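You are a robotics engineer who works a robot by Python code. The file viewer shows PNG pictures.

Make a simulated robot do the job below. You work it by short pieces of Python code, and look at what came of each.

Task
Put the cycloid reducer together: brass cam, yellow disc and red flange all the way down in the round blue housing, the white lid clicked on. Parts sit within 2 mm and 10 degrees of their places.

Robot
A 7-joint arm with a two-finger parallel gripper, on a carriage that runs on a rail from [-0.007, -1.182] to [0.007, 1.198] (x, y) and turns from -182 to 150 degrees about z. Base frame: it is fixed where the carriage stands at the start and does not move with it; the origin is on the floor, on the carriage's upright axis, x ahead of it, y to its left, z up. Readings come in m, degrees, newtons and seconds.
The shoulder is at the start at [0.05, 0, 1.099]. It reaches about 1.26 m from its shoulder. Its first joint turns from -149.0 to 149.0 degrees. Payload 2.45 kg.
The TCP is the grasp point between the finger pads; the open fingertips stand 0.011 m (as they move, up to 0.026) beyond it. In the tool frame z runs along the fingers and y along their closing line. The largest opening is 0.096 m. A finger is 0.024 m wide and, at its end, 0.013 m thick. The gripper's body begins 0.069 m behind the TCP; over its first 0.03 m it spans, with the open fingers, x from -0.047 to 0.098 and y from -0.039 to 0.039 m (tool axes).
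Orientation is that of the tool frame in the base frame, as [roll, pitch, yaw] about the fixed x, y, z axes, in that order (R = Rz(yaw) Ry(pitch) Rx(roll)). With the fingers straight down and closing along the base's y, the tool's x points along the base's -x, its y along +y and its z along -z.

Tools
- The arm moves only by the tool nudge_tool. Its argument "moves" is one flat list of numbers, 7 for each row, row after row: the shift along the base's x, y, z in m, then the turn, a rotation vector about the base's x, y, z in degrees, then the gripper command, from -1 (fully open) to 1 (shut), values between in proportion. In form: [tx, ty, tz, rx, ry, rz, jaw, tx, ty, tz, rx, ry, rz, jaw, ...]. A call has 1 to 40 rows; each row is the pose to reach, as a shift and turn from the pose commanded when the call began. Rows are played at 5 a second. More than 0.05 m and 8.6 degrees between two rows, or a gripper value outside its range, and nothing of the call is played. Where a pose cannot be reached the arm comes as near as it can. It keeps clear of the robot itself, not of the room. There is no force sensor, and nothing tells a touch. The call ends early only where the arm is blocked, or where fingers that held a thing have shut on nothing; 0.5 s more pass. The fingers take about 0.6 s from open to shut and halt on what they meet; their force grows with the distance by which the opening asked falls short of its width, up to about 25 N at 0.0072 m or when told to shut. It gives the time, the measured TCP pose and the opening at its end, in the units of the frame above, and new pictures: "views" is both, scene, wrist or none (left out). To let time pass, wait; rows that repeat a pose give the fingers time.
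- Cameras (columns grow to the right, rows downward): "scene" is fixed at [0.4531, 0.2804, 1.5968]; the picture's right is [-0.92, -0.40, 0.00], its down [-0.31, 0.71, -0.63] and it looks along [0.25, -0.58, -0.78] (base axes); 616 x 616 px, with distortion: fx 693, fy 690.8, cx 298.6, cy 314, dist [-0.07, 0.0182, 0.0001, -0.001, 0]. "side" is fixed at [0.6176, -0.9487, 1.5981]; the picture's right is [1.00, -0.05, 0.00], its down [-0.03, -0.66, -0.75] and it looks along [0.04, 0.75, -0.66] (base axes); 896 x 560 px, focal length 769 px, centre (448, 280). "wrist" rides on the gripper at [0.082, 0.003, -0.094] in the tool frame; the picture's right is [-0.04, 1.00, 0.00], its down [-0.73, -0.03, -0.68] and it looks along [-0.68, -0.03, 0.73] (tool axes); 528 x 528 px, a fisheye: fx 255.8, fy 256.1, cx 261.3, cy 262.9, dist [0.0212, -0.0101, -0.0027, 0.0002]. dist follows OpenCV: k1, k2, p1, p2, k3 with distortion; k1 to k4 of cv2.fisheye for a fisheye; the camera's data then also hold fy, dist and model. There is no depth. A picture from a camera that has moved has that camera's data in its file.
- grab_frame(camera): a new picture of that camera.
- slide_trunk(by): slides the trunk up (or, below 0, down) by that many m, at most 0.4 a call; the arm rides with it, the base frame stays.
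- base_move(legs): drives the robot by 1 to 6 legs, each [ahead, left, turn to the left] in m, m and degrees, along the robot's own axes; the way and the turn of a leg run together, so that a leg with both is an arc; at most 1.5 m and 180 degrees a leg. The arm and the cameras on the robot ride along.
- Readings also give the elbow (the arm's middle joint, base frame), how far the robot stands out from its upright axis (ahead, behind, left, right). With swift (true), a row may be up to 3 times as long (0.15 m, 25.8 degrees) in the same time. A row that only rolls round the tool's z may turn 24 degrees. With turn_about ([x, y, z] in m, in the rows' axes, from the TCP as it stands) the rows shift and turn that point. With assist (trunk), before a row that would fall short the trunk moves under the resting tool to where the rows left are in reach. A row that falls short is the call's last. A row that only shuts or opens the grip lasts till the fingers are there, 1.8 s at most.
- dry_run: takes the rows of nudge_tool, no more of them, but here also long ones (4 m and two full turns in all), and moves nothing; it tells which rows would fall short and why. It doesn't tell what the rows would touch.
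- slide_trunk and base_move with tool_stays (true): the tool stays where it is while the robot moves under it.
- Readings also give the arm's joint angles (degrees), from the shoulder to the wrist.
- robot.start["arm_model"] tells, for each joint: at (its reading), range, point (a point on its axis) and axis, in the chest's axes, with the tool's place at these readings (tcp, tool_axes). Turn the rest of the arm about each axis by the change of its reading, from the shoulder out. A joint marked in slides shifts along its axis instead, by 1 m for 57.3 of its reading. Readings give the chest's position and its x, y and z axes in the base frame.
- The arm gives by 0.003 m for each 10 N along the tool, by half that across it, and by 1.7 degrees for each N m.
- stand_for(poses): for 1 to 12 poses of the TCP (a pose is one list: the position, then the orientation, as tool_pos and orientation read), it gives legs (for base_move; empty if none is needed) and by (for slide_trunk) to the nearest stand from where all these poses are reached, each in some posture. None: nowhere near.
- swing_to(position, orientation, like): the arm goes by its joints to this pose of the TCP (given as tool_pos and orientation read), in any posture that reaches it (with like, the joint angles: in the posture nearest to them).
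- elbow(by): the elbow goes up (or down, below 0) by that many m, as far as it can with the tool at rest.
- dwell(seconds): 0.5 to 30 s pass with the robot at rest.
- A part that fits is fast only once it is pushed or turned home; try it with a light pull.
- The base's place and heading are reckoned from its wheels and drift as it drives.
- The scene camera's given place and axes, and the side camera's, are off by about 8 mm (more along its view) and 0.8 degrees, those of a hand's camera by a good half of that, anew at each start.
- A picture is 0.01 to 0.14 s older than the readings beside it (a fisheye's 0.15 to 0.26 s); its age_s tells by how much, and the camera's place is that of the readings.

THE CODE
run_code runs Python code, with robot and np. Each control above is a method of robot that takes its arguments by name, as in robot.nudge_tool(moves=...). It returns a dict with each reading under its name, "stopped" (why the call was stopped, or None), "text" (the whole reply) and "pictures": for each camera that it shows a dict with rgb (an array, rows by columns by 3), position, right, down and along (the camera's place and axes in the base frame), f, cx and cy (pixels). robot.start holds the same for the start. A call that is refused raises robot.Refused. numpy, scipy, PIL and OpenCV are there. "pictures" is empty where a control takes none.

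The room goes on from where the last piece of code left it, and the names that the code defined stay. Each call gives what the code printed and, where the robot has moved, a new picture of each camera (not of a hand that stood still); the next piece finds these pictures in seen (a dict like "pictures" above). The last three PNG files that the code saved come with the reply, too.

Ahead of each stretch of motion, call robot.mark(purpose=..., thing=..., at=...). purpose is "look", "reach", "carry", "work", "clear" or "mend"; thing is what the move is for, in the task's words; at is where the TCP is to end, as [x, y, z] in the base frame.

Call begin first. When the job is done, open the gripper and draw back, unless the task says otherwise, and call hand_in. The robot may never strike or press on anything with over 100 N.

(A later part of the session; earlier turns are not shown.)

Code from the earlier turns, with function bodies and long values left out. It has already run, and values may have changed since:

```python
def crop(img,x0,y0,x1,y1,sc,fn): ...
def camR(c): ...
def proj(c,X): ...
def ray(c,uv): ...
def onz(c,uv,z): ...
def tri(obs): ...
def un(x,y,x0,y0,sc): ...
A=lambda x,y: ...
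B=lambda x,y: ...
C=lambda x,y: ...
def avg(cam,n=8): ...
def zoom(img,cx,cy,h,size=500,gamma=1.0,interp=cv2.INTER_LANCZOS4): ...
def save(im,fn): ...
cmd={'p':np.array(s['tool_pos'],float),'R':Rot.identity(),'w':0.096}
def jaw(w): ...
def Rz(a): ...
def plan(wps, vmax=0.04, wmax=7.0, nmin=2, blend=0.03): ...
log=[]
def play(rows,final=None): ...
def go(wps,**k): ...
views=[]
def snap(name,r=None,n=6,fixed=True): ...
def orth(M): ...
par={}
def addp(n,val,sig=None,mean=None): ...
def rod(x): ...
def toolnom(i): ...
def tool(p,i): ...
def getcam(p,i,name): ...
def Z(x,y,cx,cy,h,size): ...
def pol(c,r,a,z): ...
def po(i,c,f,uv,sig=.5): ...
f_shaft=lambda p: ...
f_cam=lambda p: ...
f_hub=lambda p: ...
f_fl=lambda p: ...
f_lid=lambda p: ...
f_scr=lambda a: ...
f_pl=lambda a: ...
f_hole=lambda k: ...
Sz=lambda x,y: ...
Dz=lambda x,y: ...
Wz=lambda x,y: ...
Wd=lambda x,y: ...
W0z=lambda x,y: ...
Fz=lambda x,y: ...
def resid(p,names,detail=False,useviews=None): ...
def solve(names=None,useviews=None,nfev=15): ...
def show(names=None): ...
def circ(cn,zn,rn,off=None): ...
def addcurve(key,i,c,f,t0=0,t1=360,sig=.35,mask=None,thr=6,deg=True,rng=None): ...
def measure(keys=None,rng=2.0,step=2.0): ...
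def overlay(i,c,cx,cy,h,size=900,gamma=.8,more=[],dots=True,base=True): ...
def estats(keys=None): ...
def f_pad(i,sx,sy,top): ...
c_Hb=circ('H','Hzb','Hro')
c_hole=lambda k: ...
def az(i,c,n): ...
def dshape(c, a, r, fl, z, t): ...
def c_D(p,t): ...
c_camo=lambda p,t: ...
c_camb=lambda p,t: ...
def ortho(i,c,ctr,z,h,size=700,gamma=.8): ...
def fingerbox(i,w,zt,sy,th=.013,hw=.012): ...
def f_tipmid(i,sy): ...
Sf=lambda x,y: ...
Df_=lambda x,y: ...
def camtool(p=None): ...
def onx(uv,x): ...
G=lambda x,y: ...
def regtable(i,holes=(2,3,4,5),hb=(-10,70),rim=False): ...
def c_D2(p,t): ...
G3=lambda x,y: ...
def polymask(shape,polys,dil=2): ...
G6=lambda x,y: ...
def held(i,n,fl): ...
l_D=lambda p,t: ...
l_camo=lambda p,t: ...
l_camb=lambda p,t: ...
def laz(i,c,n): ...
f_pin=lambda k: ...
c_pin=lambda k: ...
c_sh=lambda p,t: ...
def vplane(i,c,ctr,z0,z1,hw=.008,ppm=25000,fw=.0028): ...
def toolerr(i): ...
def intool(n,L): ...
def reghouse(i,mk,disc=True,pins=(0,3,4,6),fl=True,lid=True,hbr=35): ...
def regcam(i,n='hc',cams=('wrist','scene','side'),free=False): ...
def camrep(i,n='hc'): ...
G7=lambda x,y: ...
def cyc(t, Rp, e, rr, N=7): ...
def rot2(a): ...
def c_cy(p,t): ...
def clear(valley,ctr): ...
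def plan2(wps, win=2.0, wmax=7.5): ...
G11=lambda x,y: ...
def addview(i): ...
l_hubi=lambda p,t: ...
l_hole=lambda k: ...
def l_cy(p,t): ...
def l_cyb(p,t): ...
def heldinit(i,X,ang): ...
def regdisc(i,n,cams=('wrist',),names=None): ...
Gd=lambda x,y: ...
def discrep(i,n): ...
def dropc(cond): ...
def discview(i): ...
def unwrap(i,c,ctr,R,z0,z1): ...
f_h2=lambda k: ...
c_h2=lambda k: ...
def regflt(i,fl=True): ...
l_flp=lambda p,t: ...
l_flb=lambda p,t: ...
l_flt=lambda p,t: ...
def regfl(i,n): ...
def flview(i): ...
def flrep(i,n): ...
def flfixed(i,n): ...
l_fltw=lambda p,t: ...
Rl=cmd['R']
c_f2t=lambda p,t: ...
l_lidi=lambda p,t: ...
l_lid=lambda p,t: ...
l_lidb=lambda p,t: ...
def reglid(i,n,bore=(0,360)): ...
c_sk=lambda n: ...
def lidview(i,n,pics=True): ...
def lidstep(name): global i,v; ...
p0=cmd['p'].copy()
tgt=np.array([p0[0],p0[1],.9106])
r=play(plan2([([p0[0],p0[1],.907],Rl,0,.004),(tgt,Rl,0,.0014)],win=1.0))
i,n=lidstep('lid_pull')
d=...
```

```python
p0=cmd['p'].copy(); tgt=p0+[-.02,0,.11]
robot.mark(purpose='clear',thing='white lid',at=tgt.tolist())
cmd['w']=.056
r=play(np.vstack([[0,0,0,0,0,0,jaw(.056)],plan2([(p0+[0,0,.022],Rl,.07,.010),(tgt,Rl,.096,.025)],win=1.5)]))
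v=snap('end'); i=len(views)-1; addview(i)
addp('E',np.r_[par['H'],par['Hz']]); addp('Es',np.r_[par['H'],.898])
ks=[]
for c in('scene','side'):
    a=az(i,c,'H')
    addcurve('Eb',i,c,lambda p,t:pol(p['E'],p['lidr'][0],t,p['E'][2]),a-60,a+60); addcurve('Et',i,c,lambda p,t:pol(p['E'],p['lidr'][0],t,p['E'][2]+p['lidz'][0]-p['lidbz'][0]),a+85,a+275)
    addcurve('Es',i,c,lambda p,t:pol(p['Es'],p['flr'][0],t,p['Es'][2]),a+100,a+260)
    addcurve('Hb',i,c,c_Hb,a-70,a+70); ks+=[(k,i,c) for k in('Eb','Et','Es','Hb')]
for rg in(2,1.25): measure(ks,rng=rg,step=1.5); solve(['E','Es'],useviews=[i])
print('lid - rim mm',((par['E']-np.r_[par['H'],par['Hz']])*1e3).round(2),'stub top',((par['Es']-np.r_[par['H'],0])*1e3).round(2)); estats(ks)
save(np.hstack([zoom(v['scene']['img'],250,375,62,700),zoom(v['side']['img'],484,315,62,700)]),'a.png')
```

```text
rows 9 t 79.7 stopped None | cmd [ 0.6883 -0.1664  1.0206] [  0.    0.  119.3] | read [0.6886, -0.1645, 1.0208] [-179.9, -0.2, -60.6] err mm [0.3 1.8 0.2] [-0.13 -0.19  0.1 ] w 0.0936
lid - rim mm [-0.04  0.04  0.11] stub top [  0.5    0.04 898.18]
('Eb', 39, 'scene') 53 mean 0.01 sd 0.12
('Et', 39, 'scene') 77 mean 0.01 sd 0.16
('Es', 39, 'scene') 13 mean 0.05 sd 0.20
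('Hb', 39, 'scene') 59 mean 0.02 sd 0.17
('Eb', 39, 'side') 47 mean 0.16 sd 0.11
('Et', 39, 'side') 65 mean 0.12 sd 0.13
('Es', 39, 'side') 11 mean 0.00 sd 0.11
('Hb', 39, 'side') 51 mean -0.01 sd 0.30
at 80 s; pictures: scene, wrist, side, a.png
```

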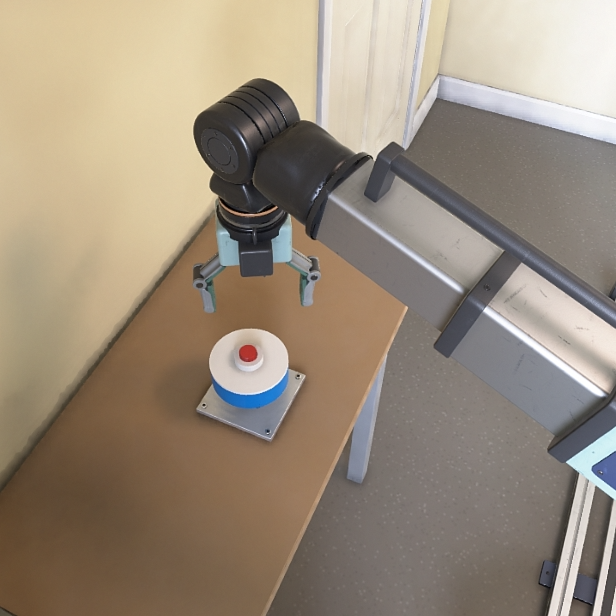

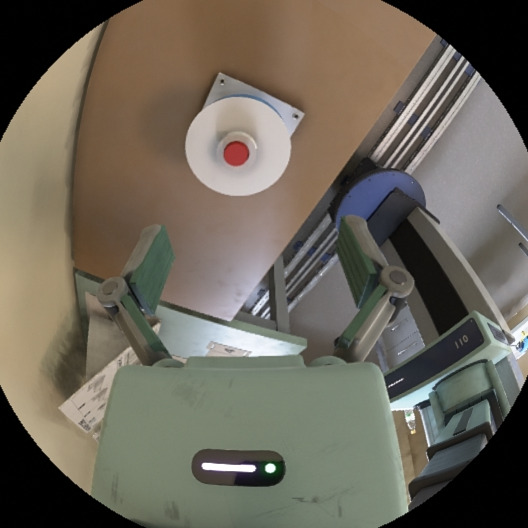

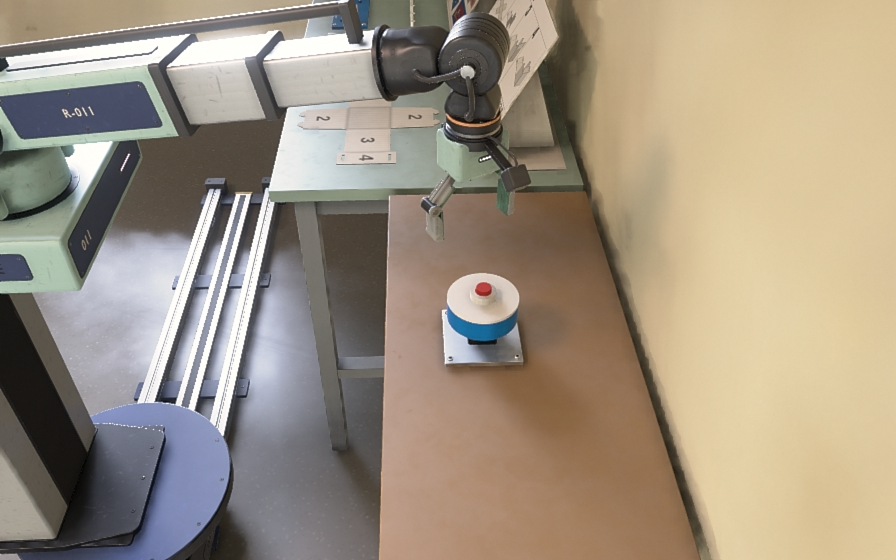

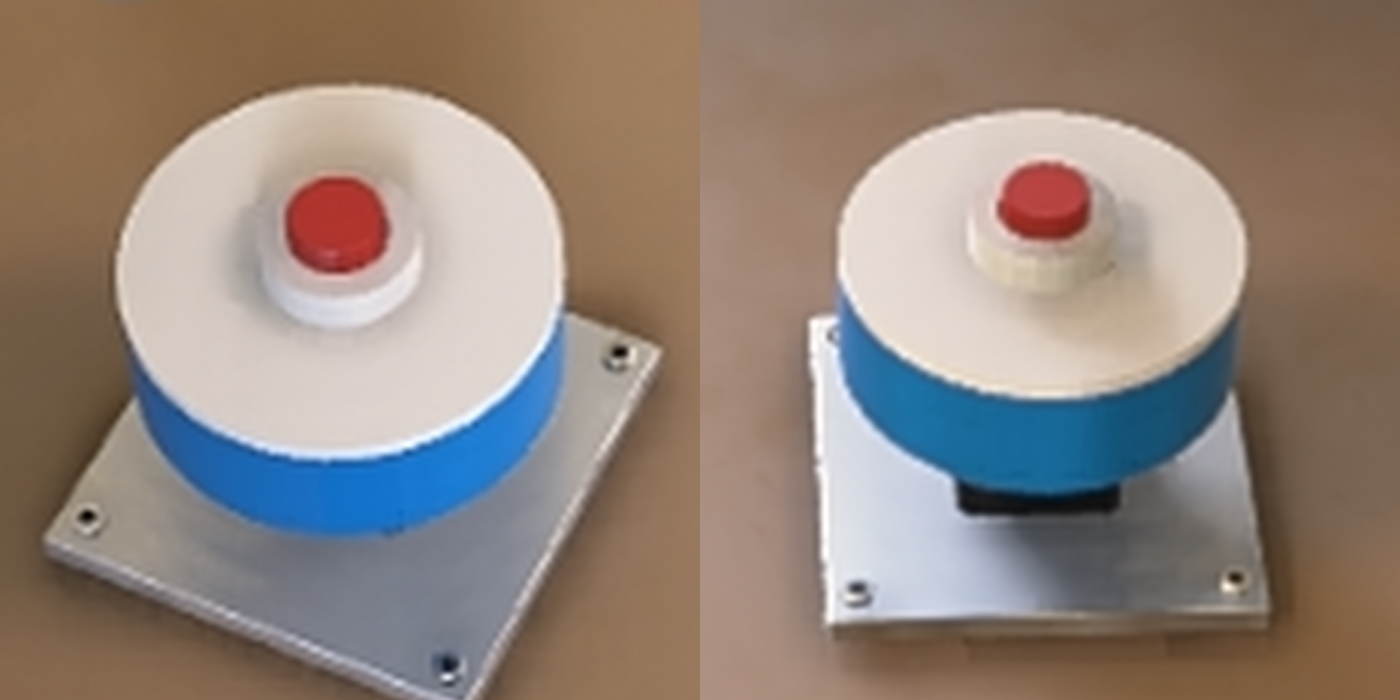

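Request:
hand_in()

```text
Handed in.
```

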